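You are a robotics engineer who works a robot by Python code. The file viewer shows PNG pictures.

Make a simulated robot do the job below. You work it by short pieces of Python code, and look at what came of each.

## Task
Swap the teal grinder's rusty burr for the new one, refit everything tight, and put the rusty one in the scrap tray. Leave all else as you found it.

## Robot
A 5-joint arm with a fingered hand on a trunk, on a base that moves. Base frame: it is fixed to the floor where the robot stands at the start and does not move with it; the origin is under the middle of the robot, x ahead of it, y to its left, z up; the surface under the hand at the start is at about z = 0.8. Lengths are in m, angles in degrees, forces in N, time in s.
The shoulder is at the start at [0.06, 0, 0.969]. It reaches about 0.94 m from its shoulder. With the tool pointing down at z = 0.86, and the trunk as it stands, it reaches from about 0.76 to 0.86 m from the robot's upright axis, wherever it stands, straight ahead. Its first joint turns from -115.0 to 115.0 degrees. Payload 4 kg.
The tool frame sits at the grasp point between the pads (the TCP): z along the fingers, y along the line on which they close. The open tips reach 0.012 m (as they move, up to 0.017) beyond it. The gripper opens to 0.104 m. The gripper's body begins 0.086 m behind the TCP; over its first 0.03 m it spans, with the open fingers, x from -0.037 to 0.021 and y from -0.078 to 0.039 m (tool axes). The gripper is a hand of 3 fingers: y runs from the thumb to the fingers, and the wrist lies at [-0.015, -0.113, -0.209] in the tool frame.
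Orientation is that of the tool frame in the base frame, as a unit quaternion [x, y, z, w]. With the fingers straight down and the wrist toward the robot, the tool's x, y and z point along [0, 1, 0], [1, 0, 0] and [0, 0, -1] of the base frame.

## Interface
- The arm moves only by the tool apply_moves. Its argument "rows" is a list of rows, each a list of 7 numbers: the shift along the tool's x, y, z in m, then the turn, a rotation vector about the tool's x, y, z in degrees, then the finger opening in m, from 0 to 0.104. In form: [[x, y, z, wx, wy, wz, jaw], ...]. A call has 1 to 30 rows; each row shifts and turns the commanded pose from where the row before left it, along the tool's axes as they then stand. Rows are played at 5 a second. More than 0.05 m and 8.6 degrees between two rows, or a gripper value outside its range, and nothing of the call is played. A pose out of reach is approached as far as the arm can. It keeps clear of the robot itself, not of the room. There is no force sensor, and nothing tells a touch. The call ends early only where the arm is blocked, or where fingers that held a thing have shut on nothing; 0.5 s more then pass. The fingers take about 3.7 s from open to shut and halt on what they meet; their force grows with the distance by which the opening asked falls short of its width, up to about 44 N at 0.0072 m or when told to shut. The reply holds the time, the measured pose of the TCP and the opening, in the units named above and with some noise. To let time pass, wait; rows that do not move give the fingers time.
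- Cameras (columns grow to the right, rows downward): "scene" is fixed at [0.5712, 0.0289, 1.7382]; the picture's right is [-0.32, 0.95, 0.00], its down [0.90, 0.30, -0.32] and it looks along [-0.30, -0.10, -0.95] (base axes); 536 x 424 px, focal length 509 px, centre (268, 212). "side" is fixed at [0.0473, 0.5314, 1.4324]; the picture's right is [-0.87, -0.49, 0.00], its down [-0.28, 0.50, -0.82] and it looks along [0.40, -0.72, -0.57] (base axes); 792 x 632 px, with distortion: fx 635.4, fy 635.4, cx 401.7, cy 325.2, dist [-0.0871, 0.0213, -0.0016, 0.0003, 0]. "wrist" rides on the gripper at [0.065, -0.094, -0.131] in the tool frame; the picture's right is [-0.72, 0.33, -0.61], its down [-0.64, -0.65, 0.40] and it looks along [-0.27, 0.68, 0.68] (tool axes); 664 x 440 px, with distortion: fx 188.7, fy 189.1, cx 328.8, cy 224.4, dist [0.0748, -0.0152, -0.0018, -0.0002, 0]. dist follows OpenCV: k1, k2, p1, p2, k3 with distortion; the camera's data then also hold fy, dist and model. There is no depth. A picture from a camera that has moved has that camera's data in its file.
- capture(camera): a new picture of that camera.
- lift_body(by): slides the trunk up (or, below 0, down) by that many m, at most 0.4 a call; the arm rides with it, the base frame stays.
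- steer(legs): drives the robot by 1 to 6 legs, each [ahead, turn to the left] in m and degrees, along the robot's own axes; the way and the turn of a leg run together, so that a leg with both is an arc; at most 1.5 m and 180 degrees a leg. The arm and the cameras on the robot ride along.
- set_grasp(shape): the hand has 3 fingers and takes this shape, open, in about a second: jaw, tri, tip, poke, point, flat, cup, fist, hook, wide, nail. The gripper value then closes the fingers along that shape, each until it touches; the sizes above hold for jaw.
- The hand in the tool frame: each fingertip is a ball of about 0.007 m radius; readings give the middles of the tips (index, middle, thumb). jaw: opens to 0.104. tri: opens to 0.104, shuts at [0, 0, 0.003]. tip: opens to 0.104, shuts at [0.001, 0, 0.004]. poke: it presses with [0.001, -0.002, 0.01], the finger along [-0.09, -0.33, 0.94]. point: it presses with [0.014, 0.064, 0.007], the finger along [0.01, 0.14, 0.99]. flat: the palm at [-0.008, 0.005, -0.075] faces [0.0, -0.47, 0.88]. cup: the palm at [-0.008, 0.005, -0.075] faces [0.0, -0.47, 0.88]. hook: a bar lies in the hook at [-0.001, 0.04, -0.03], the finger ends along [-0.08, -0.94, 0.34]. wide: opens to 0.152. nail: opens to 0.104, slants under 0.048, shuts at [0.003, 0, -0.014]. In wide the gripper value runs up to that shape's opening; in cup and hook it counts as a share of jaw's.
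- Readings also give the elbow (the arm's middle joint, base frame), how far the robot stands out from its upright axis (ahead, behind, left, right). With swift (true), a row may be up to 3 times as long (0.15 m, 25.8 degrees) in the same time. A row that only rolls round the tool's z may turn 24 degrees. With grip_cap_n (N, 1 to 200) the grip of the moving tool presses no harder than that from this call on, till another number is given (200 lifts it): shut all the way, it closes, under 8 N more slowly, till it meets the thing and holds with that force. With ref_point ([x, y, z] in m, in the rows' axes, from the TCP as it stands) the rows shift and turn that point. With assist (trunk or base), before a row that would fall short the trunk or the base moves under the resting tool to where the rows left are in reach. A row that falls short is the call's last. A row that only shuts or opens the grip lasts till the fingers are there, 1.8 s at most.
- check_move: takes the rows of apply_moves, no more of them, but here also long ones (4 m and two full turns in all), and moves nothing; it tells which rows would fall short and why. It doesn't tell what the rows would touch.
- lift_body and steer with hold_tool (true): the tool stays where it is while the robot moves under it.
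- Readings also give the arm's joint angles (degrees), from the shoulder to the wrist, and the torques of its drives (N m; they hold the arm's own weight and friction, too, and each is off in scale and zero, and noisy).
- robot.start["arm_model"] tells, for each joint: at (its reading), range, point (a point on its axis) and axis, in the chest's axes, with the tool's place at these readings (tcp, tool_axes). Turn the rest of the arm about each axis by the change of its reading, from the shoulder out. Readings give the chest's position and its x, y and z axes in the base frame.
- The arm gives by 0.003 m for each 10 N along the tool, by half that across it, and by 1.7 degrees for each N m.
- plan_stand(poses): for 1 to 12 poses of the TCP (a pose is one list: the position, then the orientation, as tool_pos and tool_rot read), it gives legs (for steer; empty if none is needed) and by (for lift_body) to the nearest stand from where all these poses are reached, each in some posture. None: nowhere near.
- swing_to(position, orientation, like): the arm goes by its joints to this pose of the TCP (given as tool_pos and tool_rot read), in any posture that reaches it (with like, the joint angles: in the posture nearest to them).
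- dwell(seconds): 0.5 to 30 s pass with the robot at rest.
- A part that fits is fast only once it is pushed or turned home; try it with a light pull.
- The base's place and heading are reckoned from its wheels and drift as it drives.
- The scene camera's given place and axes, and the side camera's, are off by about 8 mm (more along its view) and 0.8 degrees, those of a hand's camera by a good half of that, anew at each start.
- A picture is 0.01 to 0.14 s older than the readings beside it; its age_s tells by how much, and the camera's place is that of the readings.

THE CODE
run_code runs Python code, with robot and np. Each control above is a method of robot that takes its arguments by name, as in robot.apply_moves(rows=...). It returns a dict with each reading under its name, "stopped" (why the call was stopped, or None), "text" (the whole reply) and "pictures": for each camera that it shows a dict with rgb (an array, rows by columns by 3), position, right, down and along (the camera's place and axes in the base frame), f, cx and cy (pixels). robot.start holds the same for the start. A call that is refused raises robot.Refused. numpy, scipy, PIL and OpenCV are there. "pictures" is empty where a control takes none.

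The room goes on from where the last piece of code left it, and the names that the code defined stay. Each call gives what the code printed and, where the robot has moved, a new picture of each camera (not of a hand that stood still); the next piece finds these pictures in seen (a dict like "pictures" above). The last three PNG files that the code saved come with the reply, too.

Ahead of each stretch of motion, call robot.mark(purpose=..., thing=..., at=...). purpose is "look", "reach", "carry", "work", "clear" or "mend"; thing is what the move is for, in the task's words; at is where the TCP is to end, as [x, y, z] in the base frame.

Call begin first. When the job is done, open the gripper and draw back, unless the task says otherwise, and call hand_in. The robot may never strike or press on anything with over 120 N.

Request:
begin()

```text
The code runs in /workdir/runs/start0.
time_s: 0.0
tool_pos: [0.5501, 0.015, 1.1886]
tool_rot: [0.707, 0.708, 0.0, 0.0]
width: 0.1036
shape: jaw
fingertips: [[0.0071, 0.0583, 0.0028], [-0.0113, 0.0581, 0.004], [-0.0008, -0.0592, 0.0021]]
joint angles: [-0.1, -1.1, 0.0, 82.6, 0.0, 61.4, 0.1]
joint torques: [-0.03, -10.16, 0.03, -7.45, -0.01, -0.48, 0.02]
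elbow: [0.0883, 0.0001, 1.3101]
trunk travel left (down, up): [-0.482, 0.508]
robot x, y, heading: [-0.0015, -0.0026, -0.2]
stands out: [0.626, 0.286, 0.326, 0.326]
chest position: [0.0002, -0.0006, 0.9687]
chest axes: [[1.0, 0.0, 0.0], [0.0, 1.0, -0.0001], [0.0, 0.0001, 1.0]]
at 0 s; pictures: scene, wrist, side
```

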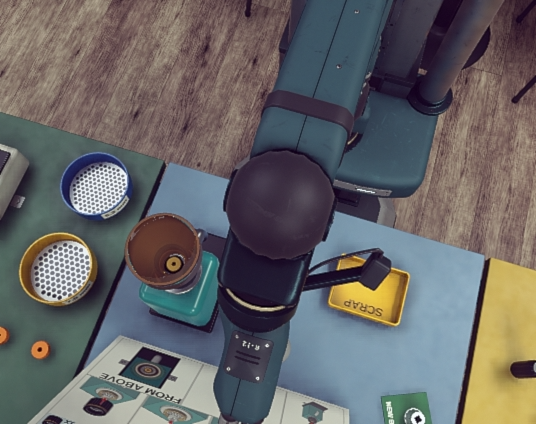

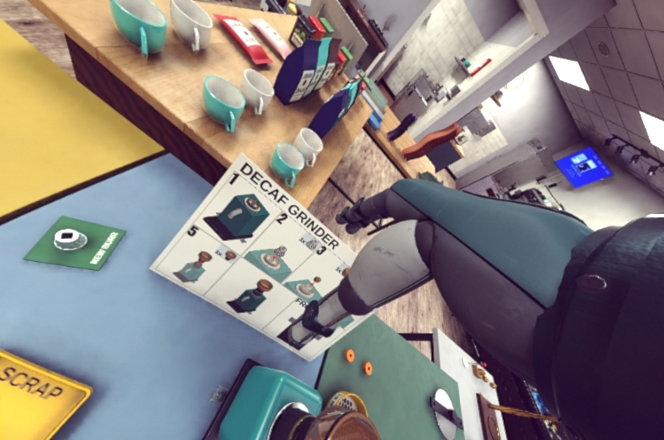

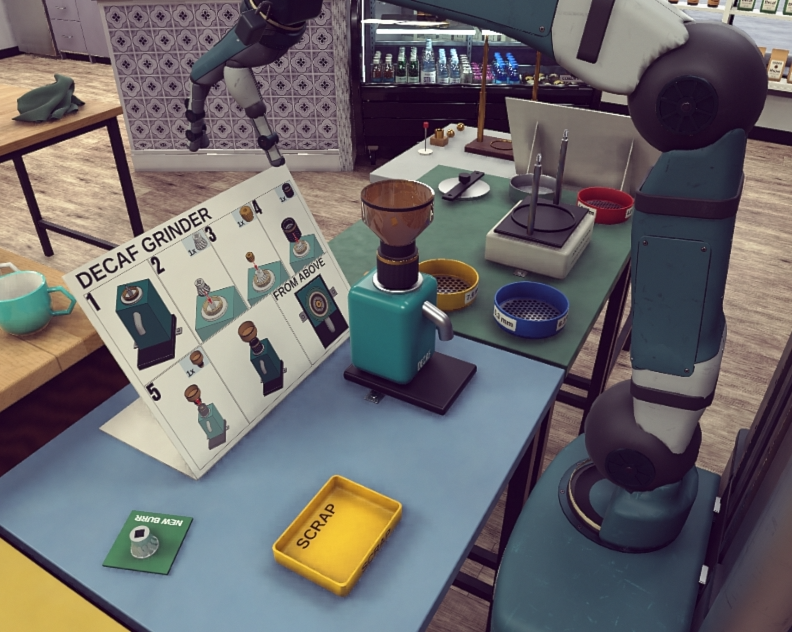

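```python
from PIL import Image
import cv2, os
print(robot.start.keys())
print(robot.start['arm_model'])
P=robot.start['pictures']
for k,v in P.items(): print(k,{a:b for a,b in v.items() if a!='rgb'})
def crop(p,box,s,name):
    im=Image.fromarray(p['rgb']).crop(box); im=im.resize((int(im.width*s),int(im.height*s)),Image.LANCZOS); im.save(name)
crop(P['side'],(50,150,370,490),3.5,'a.png')
crop(P['side'],(320,160,500,430),4.5,'b.png')
crop(P['scene'],(20,190,360,424),4,'c.png')
```

```text
dict_keys(['stopped', 'text', 'time_s', 'tool_pos', 'tool_rot', 'width', 'shape', 'fingertips', 'joint angles', 'joint torques', 'elbow', 'trunk travel left (down, up)', 'robot x, y, heading', 'stands out', 'chest position', 'chest axes', 'pictures', 'arm_model'])
{'at': [-0.1, -1.06, 0.0, 82.64, 0.0, 61.42, 0.08], 'range': [[-112.0, 112.0], [-18.0, 155.0], [0.0, 0.0], [2.0, 147.0], [0.0, 0.0], [-115.0, 115.0], [-172.0, 172.0]], 'point': [[0.06, -0.0001, -0.0999], [0.06, -0.0001, 0.0001], [0.0581, -0.0001, 0.1019], [0.0911, -0.0001, 0.3401], [0.1979, 0.0001, 0.3937], [0.4364, 0.0005, 0.429], [0.4785, 0.0006, 0.3731]], 'axis': [[0.0, 0.0001, -1.0], [-0.0017, 1.0, 0.0001], [0.0, 0.0, 0.0], [-0.0017, 1.0, 0.0001], [0.0, 0.0, 0.0], [-0.0017, 1.0, 0.0001], [0.6018, 0.0011, -0.7986]], 'slides': [False, False, False, False, False, False, False], 'tcp': [0.5499, 0.0159, 0.2198], 'tool_axes': [[-0.0005, 1.0, 0.001], [1.0, 0.0005, 0.0], [0.0, 0.001, -1.0]]}
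scene {'position': array([0.5712, 0.0289, 1.7382]), 'right': array([-0.3204,  0.9473,  0.    ]), 'down': array([ 0.8975,  0.3035, -0.32  ]), 'along': array([-0.3031, -0.1025, -0.9474]), 'f': 509.1, 'cx': 268.0, 'cy': 212.0, 'age_s': 0.038}
wrist {'position': array([0.456 , 0.0807, 1.319 ]), 'right': array([ 0.3269, -0.7196,  0.6127]), 'down': array([-0.6532, -0.6405, -0.4038]), 'along': array([ 0.683 , -0.2683, -0.6794]), 'f': 188.7, 'cx': 328.8, 'cy': 224.4, 'fy': 189.1, 'dist': array([ 0.0748, -0.0152, -0.0018, -0.0002,  0.    ]), 'model': 'radial', 'age_s': 0.029}
side {'position': array([0.0473, 0.5314, 1.4324]), 'right': array([-0.8727, -0.4882,  0.    ]), 'down': array([-0.2788,  0.4984, -0.8209]), 'along': array([ 0.4008, -0.7165, -0.571 ]), 'f': 635.4, 'cx': 401.7, 'cy': 325.2, 'fy': 635.4, 'dist': array([-0.0871,  0.0213, -0.0016,  0.0003,  0.    ]), 'model': 'radial', 'age_s': 0.033}
at 0 s; pictures: a.png, b.png, c.png
```

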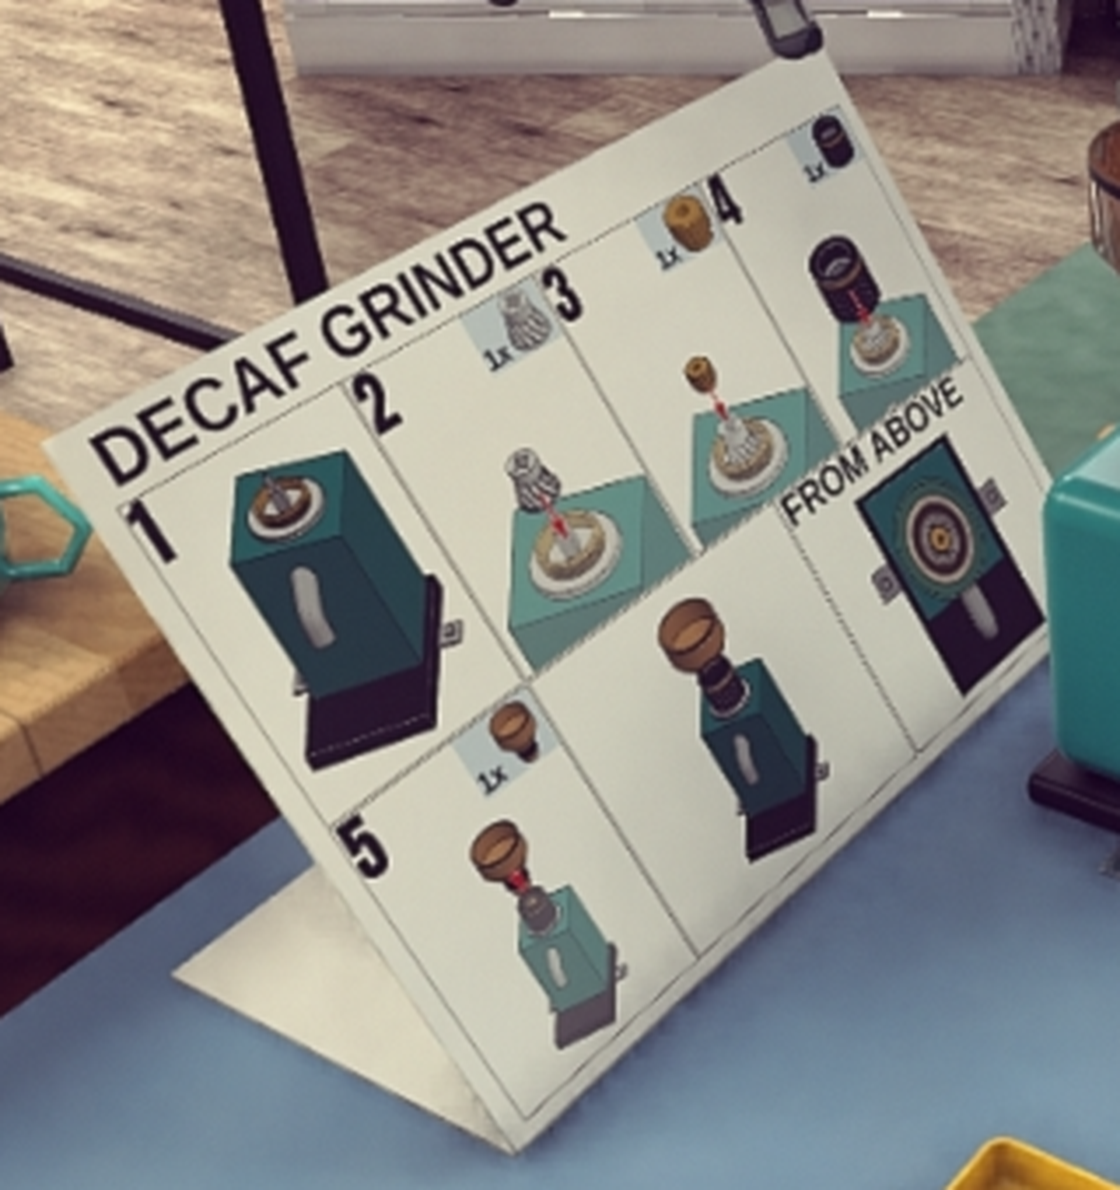

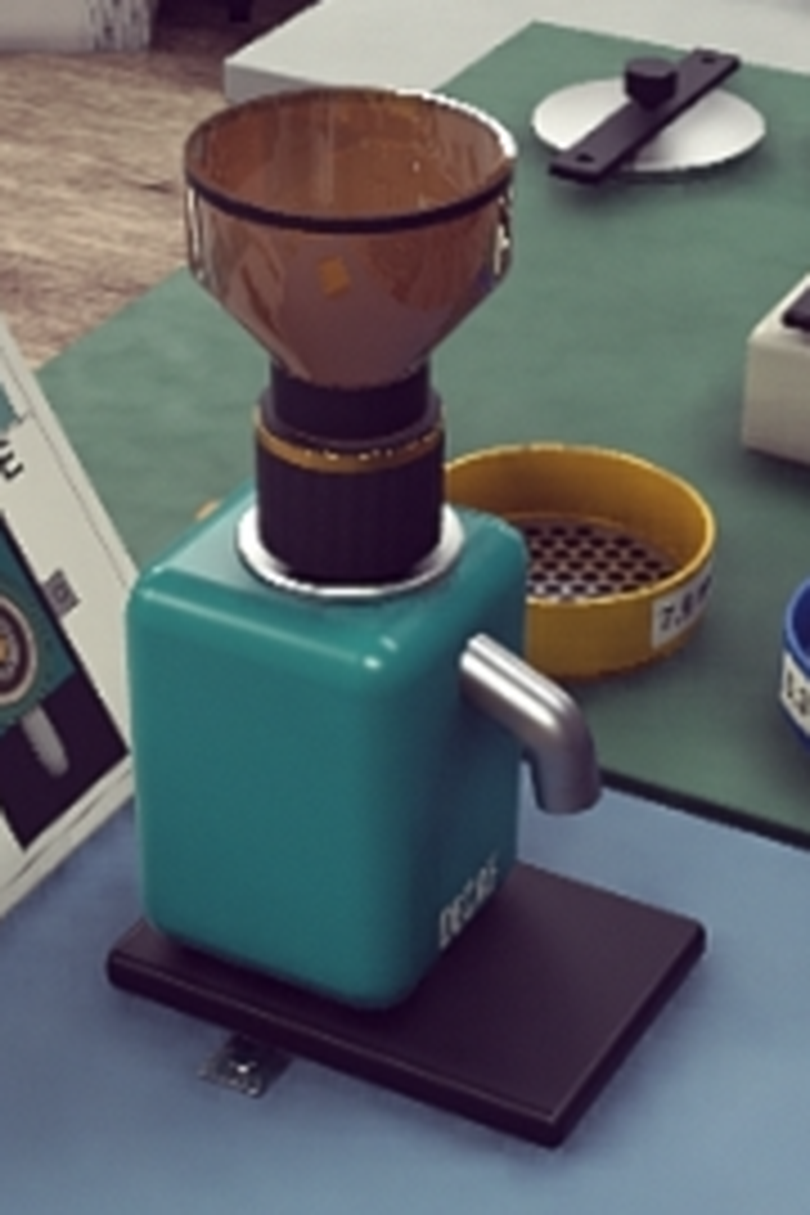

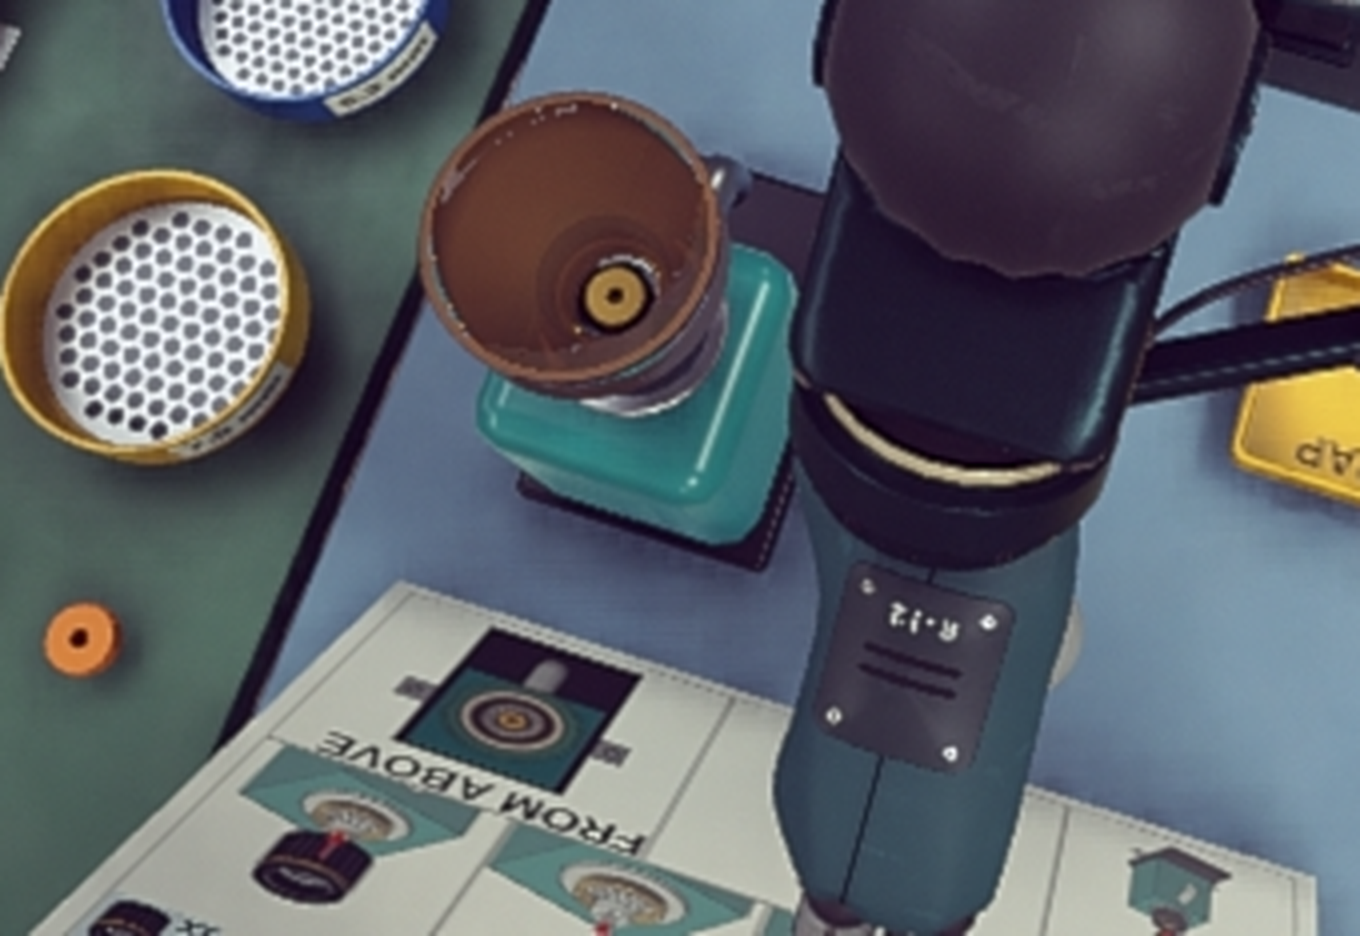

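```python
def avg(cam,n=8):
    L=[robot.capture(camera=cam)['pictures'][cam] for i in range(n)]
    p=dict(L[-1]); p['rgb']=np.clip(np.mean([l['rgb'].astype(float) for l in L],0),0,255).astype(np.uint8)
    for k in ['position','right','down','along']:
        p[k]=np.mean([l[k] for l in L],0)
    return p
S0=avg('side');C0=avg('scene');W0=avg('wrist')
src=np.float32([[62,276],[286,165],[369,322],[197,479]])
dst=np.float32([[0,0],[1500,0],[1500,1050],[0,1050]])
H=cv2.getPerspectiveTransform(src,dst)
Image.fromarray(cv2.warpPerspective(S0['rgb'],H,(1500,1050),flags=cv2.INTER_CUBIC)).save('a.png')
crop(W0,(140,140,380,370),5,'b.png')
crop(S0,(90,490,210,590),9,'c.png')
print(robot.capture(camera='side')['text'])
```

```text
taken
at 0 s; pictures: a.png, b.png, c.png
```

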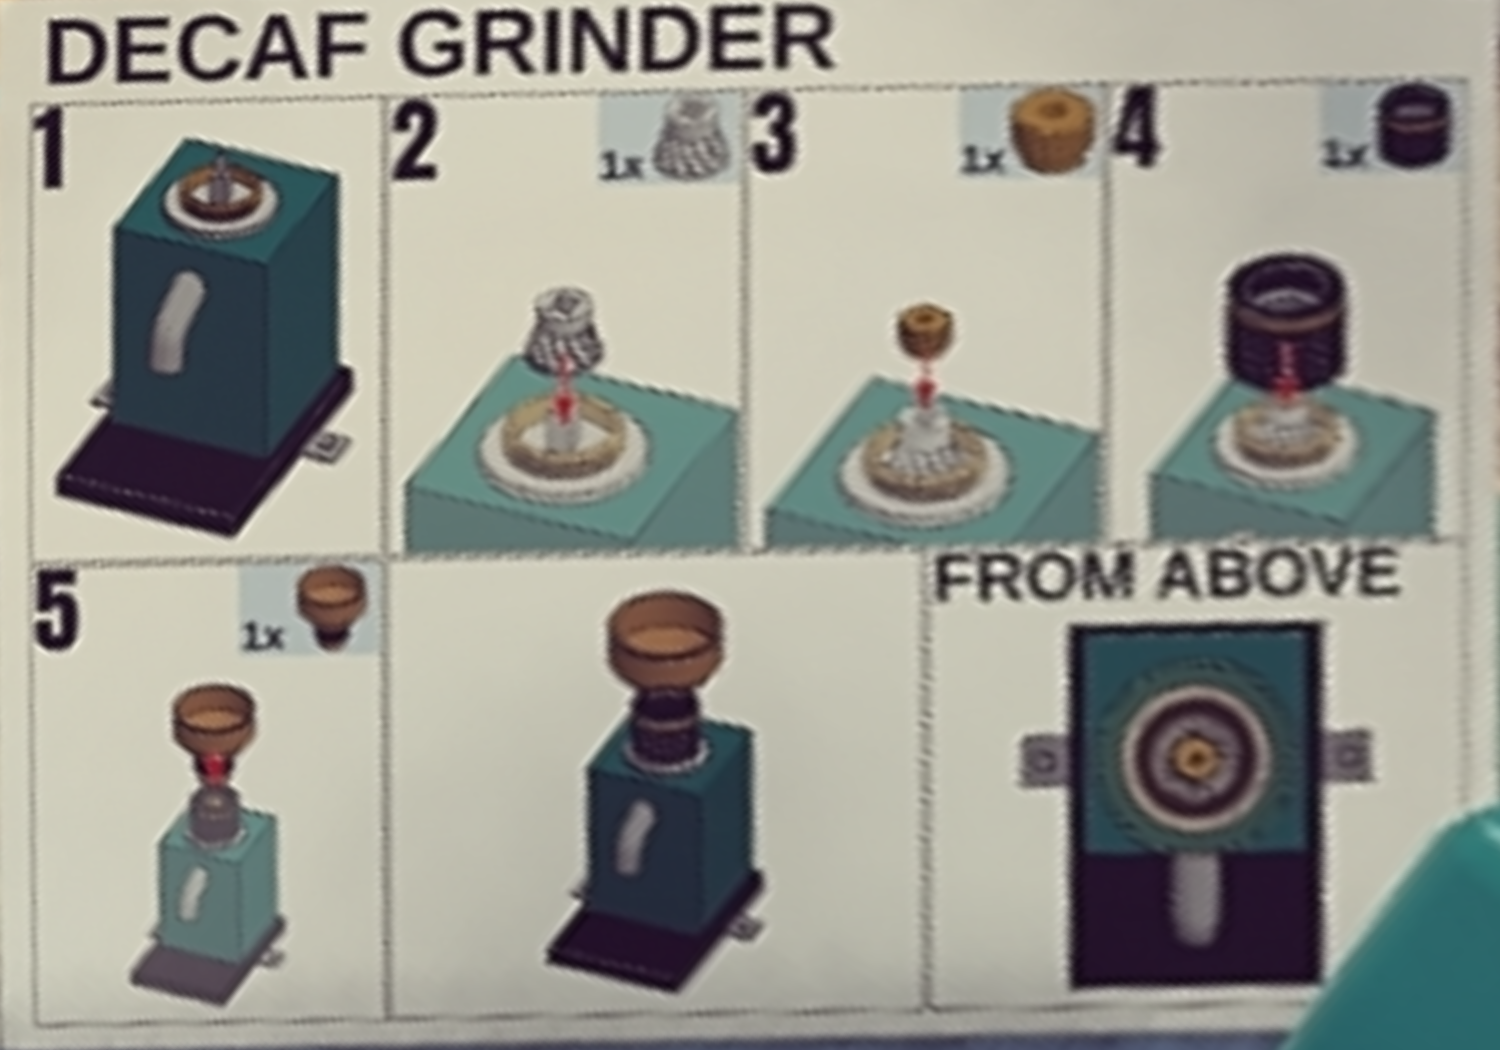

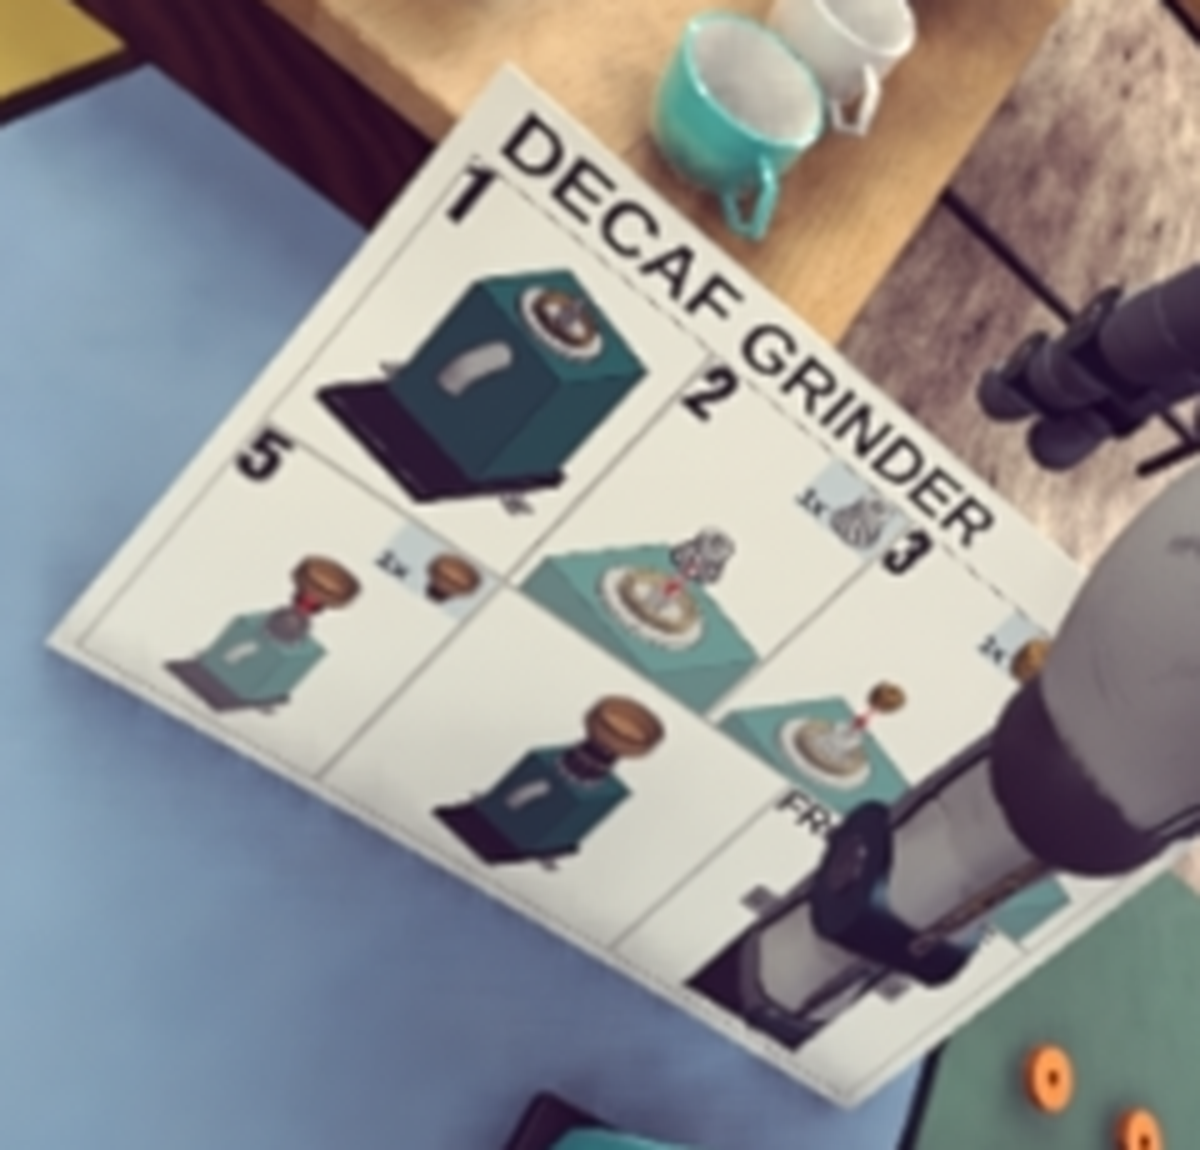

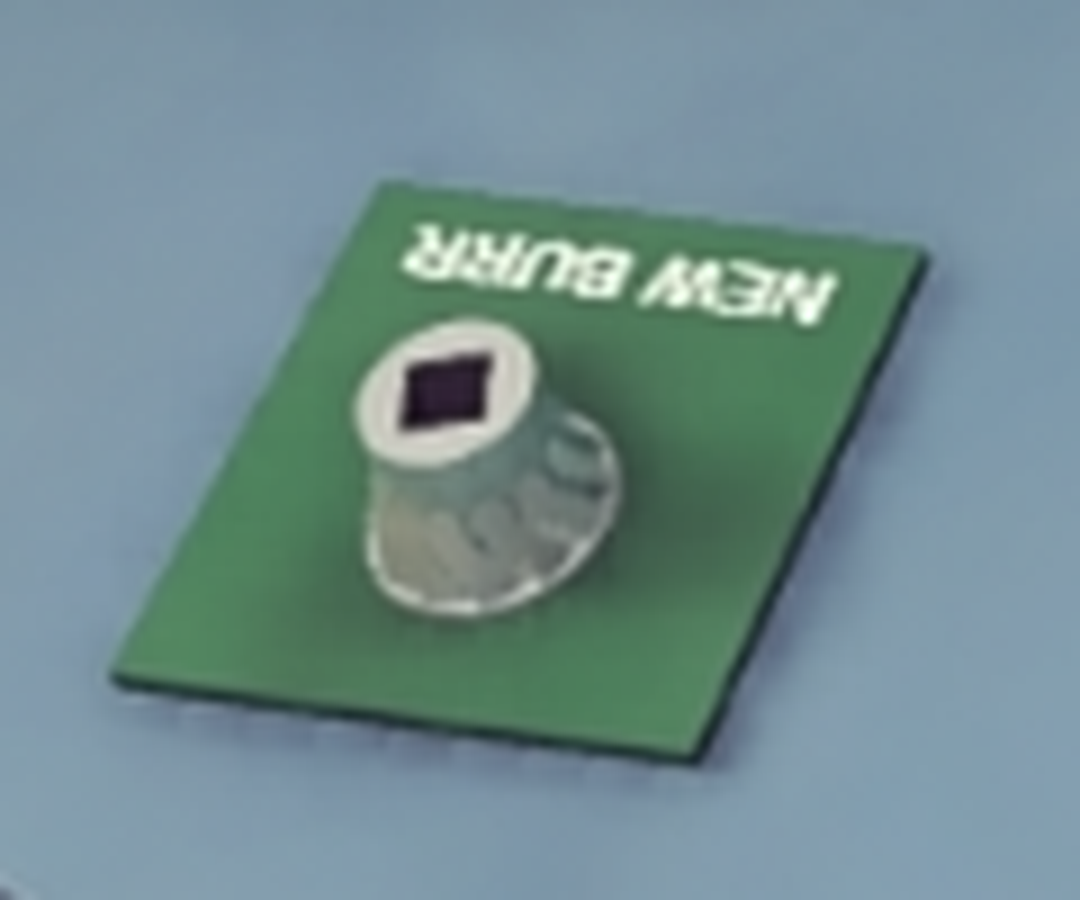

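```python
from scipy.spatial.transform import Rotation as Rot
from scipy.optimize import least_squares
from PIL import ImageDraw
def Kof(p): return np.array([[p['f'],0,p['cx']],[0,p.get('fy',p['f']),p['cy']],[0,0,1.]])
def Dof(p): return np.array(p.get('dist',np.zeros(5)),float)
def Rof(p):
    R=np.array([p['right'],p['down'],p['along']],float); u,s,vt=np.linalg.svd(R); return u@vt
def proj(p,X):
    X=np.atleast_2d(np.array(X,float)); Xc=(X-p['position'])@Rof(p).T
    return cv2.projectPoints(Xc,np.zeros(3),np.zeros(3),Kof(p),Dof(p))[0].reshape(-1,2)
def ray(p,uv):
    n=cv2.undistortPointsIter(np.array([[uv]],float),Kof(p),Dof(p),None,None,(3,100,1e-9)).ravel()
    d=Rof(p).T@np.array([n[0],n[1],1]); return d/np.linalg.norm(d)
def onz(p,uv,z):
    d=ray(p,uv); return p['position']+d*(z-p['position'][2])/d[2]
def tri(*obs):
    A=np.zeros((3,3));b=np.zeros(3)
    for p,uv in obs:
        d=ray(p,uv);M=np.eye(3)-np.outer(d,d);A+=M;b+=M@p['position']
    X=np.linalg.solve(A,b)
    return X,[np.round(proj(p,X)[0]-uv,1) for p,uv in obs]
def gcrop(p,box,s,name,step=10,pts=None,curves=None):
    im=Image.fromarray(p['rgb']).crop(box); im=im.resize((int(im.width*s),int(im.height*s)),Image.BICUBIC)
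    d=ImageDraw.Draw(im)
    f=lambda u,v:((u-box[0]+.5)*s,(v-box[1]+.5)*s)
    if step:
        for u in range((box[0]//step+1)*step,box[2],step):
            x,_=f(u,0); d.line([(x,0),(x,8)],fill='red'); d.text((x-8,10),str(u),fill='yellow')
            for v in range((box[1]//step+1)*step,box[3],step):
                x,y=f(u,v); d.line([(x-2,y),(x+2,y)],fill='red'); d.line([(x,y-2),(x,y+2)],fill='red')
        for v in range((box[1]//step+1)*step,box[3],step):
            _,y=f(0,v); d.line([(0,y),(8,y)],fill='red'); d.text((10,y-5),str(v),fill='yellow')
    if pts is not None:
        for u,v in pts:
            x,y=f(u,v); d.ellipse([x-3,y-3,x+3,y+3],outline='lime')
    if curves is not None:
        for c in curves:
            d.line([f(u,v) for u,v in c],fill='lime')
    im.save(name); return im
np.set_printoptions(precision=4,suppress=True)
gcrop(S0,(335,165,485,315),8,'a.png')
gcrop(C0,(110,200,240,340),8,'b.png')
gcrop(C0,(310,240,450,424),6,'c.png')
```

```text
at 0 s; pictures: a.png, b.png, c.png
```

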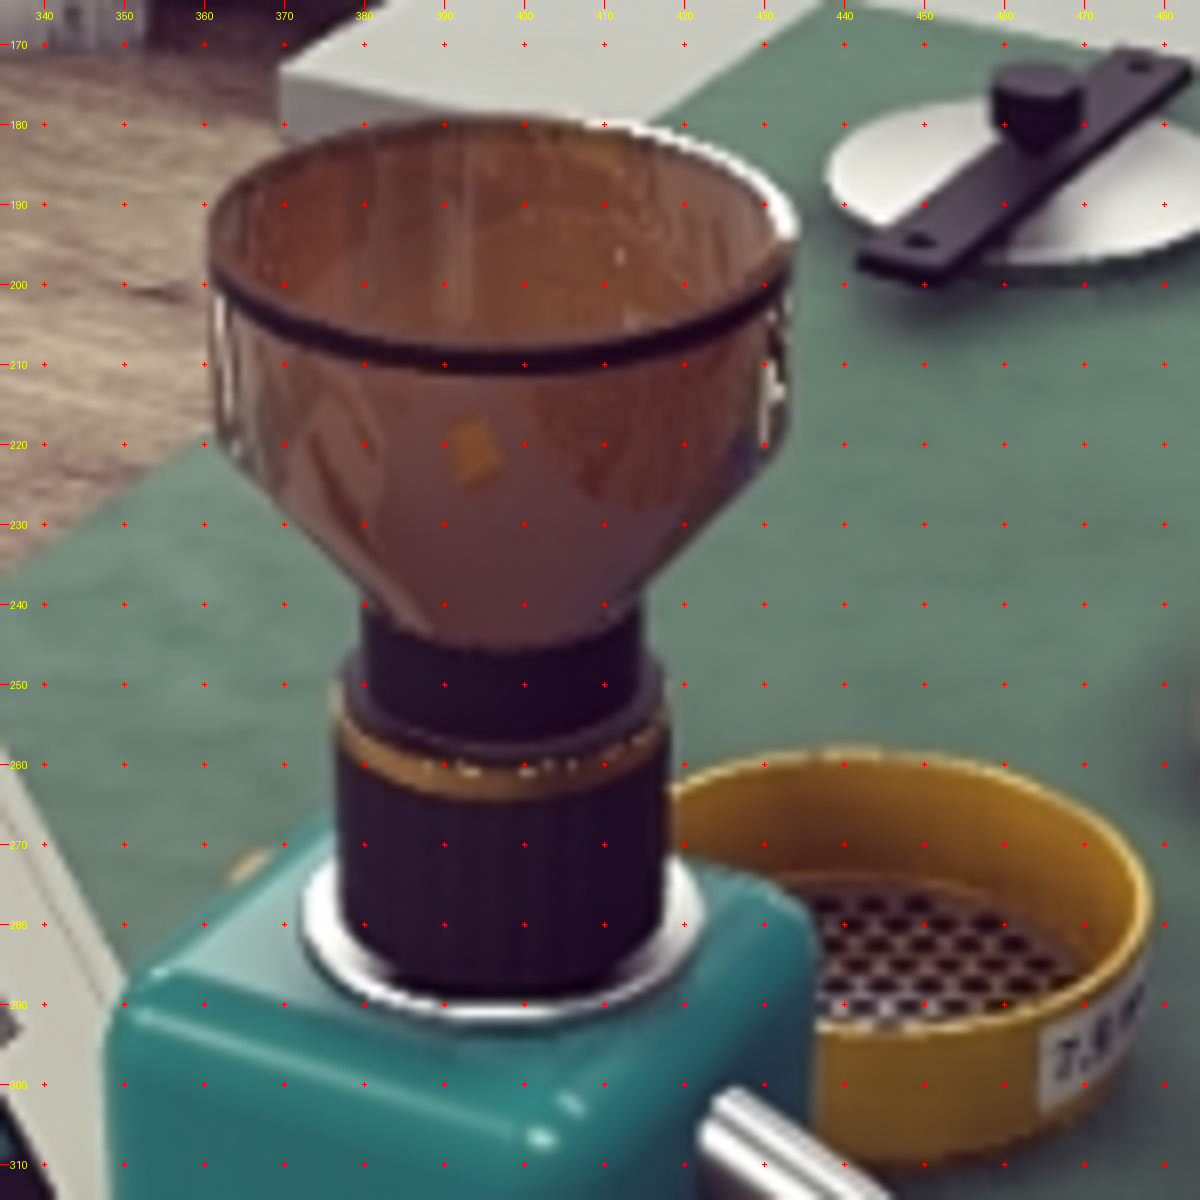

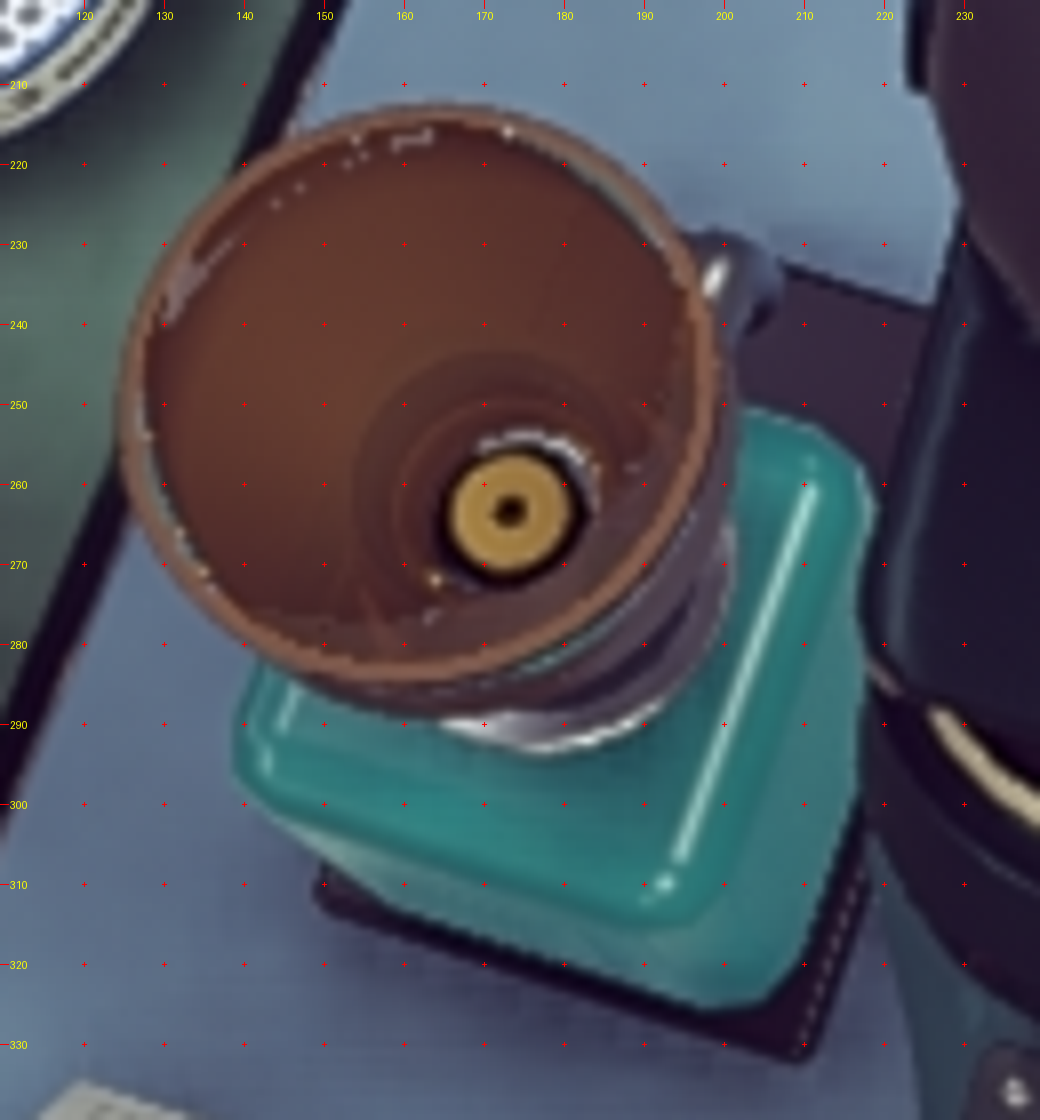

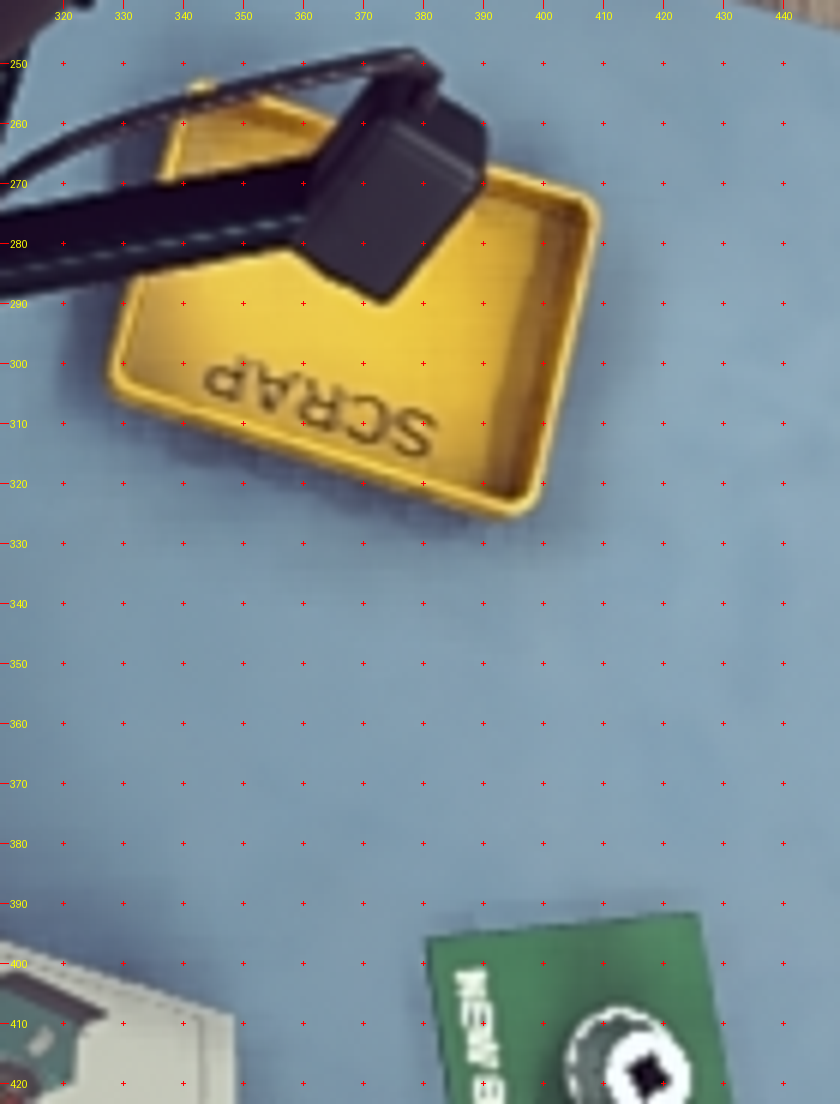

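```python
print('hopper rim',tri((S0,(397.2,193.5)),(C0,(162,248.5))))
print('burr top',tri((S0,(139.1,533)),(C0,(417.5,418.7)),(W0,(66,236))))
print('burr top',tri((S0,(139.1,533)),(C0,(417.5,418.7))))
print('card',tri((S0,(193,517)),(C0,(380.3,395.7)),(W0,(98,270))))
print('card',tri((S0,(167,573.5)),(C0,(425.7,391.4)),(W0,(24,259))))
for nm,uv in [('sheet bl',(197,479)),('table corner',(563,369)),('tray',(340,535)),('base',(443,413)),('base',(344,378)),('edge',(430,630)),('sheet back',(99,429))]:
    print(nm,onz(S0,uv,0.8))
print('sheet tl',tri((S0,(62,276)),(W0,(241,152))))
print('sheet bl',tri((S0,(197,479)),(W0,(149,268))))
print('sheet br',tri((C0,(120,335)),(W0,(309,361))))
AM=robot.start['arm_model']
def fk(q,chest=None,axes=None):
    T=np.eye(4)
    pts=[]
    for i in range(7):
        ax=np.array(AM['axis'][i]);pt=np.array(AM['point'][i])
        pts.append(T[:3,:3]@pt+T[:3,3])
        if np.linalg.norm(ax)<.5: continue
        R=Rot.from_rotvec(ax/np.linalg.norm(ax)*np.radians(q[i]-AM['at'][i])).as_matrix()
        M=np.eye(4);M[:3,:3]=R;M[:3,3]=pt-R@pt;T=T@M
    p=T[:3,:3]@np.array(AM['tcp'])+T[:3,3];R=T[:3,:3]@np.array(AM['tool_axes']).T
    if chest is not None:
        A=np.array(axes).T; p=A@p+chest;R=A@R; pts=[A@x+chest for x in pts]
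    return p,R,np.array(pts)
print(fk(robot.start['joint angles'],robot.start['chest position'],robot.start['chest axes']))
for rows in ([[0,0,0.15,0,0,0,0.104]],[[0,-0.1,0.15,0,0,0,0.104]],[[0,0,0.35,0,0,0,0.104]],[[0,0,0,0,0,30,0.104]]):
    print(robot.check_move(rows=rows)['text'])
```

```text
hopper rim (array([ 0.4501, -0.1621,  1.0881]), [array([-5.1,  1.8]), array([-1.7, -5.2])])
burr top (array([0.537 , 0.2853, 0.8197]), [array([-0.8,  0.9]), array([ 1.8, -3.5]), array([ 6.6, -1.5])])
burr top (array([0.542 , 0.2834, 0.8155]), [array([-1.6,  0.2]), array([-0.7, -1. ])])
card (array([0.52  , 0.2228, 0.792 ]), [array([-1.6,  1. ]), array([ 1.9, -3.6]), array([ 6.1, -1.5])])
card (array([0.4888, 0.2968, 0.7912]), [array([-0.8,  0.5]), array([ 1.7, -2.8]), array([ 6.5, -1.3])])
sheet bl [0.5526 0.1762 0.8   ]
table corner [ 0.2069 -0.2807  0.8   ]
tray [0.3416 0.1559 0.8   ]
base [ 0.3292 -0.0959  0.8   ]
base [ 0.4993 -0.0923  0.8   ]
edge [0.193  0.2105 0.8   ]
sheet back [0.743  0.1789 0.8   ]
sheet tl (array([0.7039, 0.1754, 1.0629]), [array([0.5, 0.3]), array([ 0.1, -0.4])])
sheet bl (array([0.552 , 0.1759, 0.8   ]), [array([0.5, 0. ]), array([ 0. , -0.3])])
sheet br (array([ 0.5694, -0.268 ,  0.7558]), [array([-0.6, -5.1]), array([-0.2, -4.3])])
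(array([0.5501, 0.0153, 1.1892]), array([[-0.0002,  1.    ,  0.0017],
       [ 1.    ,  0.0002,  0.0011],
       [ 0.0011,  0.0017, -1.    ]]), array([[ 0.0602, -0.0007,  0.8688],
       [ 0.0602, -0.0007,  0.9688],
       [ 0.0582, -0.0007,  1.0706],
       [ 0.0911, -0.0007,  1.3088],
       [ 0.1978, -0.0005,  1.3626],
       [ 0.4362, -0.0001,  1.3982],
       [ 0.4784,  0.    ,  1.3424]]))
every row is in reach
fingertips at the last pose, as now bent (base frame): [[0.608, 0.022, 1.036], [0.609, 0.005, 1.035], [0.491, 0.016, 1.037]]
would fall short: row 1 (row 1: joint 2 at its end (1 is at the shoulder); short by 0.012 m and 0.0 degrees; the last pose is in reach with the trunk moved by 0.05 m; with assist the robot looks for a place from which the rows are in reach)
fingertips at the last pose, as now bent (base frame): [[0.508, 0.022, 1.036], [0.509, 0.005, 1.035], [0.391, 0.016, 1.037]]
every row is in reach
fingertips at the last pose, as now bent (base frame): [[0.608, 0.022, 0.836], [0.609, 0.005, 0.835], [0.491, 0.016, 0.837]]
would fall short: row 1 (row 1: the arm can't take that pose from this posture; short by 0.001 m and 29.0 degrees; no clear posture reaches the last pose from here; with assist the robot looks for a place from which the rows are in reach)
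fingertips at the last pose, as now bent (base frame): [[0.603, -0.008, 1.186], [0.596, -0.023, 1.185], [0.499, 0.045, 1.187]]
at 0 s; pictures: scene, wrist, side
```

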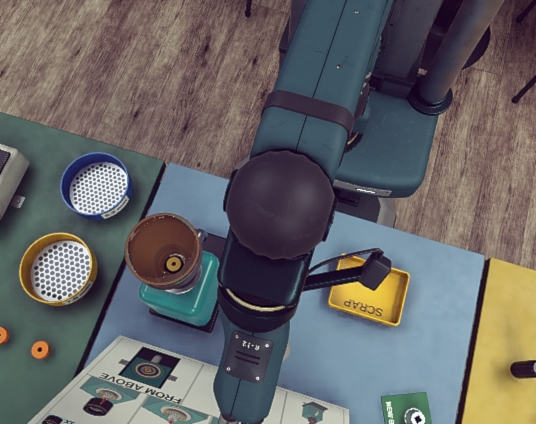

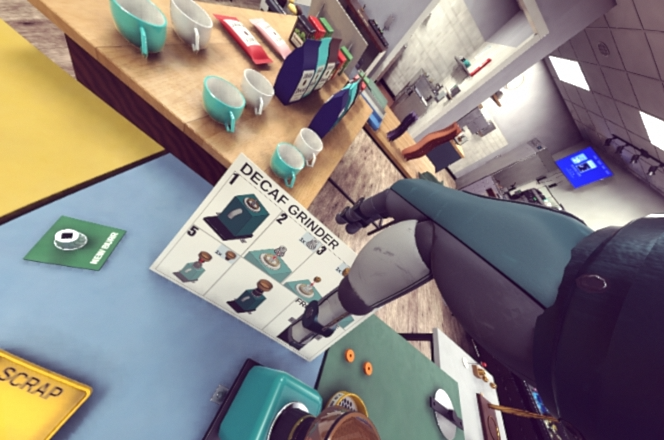

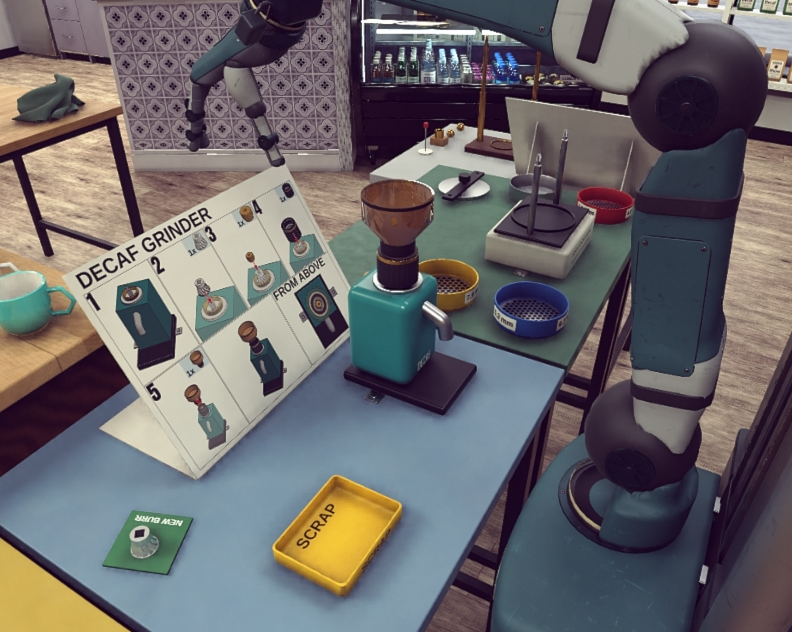

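```python
def tiles(items,name,r=12,s=12,cols=5):
    ims=[]
    for lab,p,(u,v) in items:
        u0,v0=int(round(u)),int(round(v))
        im=gcrop(p,(u0-r,v0-r,u0+r+1,v0+r+1),s,'/tmp/t.jpg',step=5,pts=[(u,v)])
        ImageDraw.Draw(im).text((40,im.height-14),f'{lab} {u:.1f},{v:.1f}',fill='cyan'); ims.append(im)
    w=ims[0].width; rows=(len(ims)+cols-1)//cols
    out=Image.new('RGB',(cols*(w+3),rows*(w+3)))
    for i,im in enumerate(ims): out.paste(im,((i%cols)*(w+3),(i//cols)*(w+3)))
    out.save(name)
oS=dict(cardA=(193,517.3),cardB=(167,573.5),cardC=(102,564.6),cardD=(132,510),burr=(139.1,533),shBL=(197,479),shTL=(62,276),tab1=(563,369),gtab=(566,365),baseA=(344,372),baseB=(443,408),baseC=(476,365),thumb=(277,160),idx=(193,147),mid=(203,143),screw=(373,397),knob=(464,174.5))
oC=dict(cardA=(380.3,395.7),cardB=(425.7,391.4),burr=(417.5,418.7),shBL=(348.5,408.7),shBR=(120,335),tab1=(168,162),gtab=(163,161),tab2=(485,254),ytab=(490,258),or1=(40,349),or2=(1,335),baseA=(209.5,332),baseD=(148.5,312.5),nut=(173.3,263.3))
oW=dict(cardA=(98,270),cardB=(24,259),cardC=(62,215),cardD=(126,230),burr=(66,236),shBL=(149,268),shTL=(241,152),shBR=(309,361),or1=(350,355),or2=(368,368),baseA=(248,359),tab3=(170,153),thumb=(290,338),idx=(341,218),mid=(352,226))
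tiles([(k,S0,v) for k,v in oS.items()],'a.png')
tiles([(k,C0,v) for k,v in oC.items()],'b.png')
tiles([(k,W0,v) for k,v in oW.items()],'c.png')
```

```text
at 0 s; pictures: a.png, b.png, c.png
```

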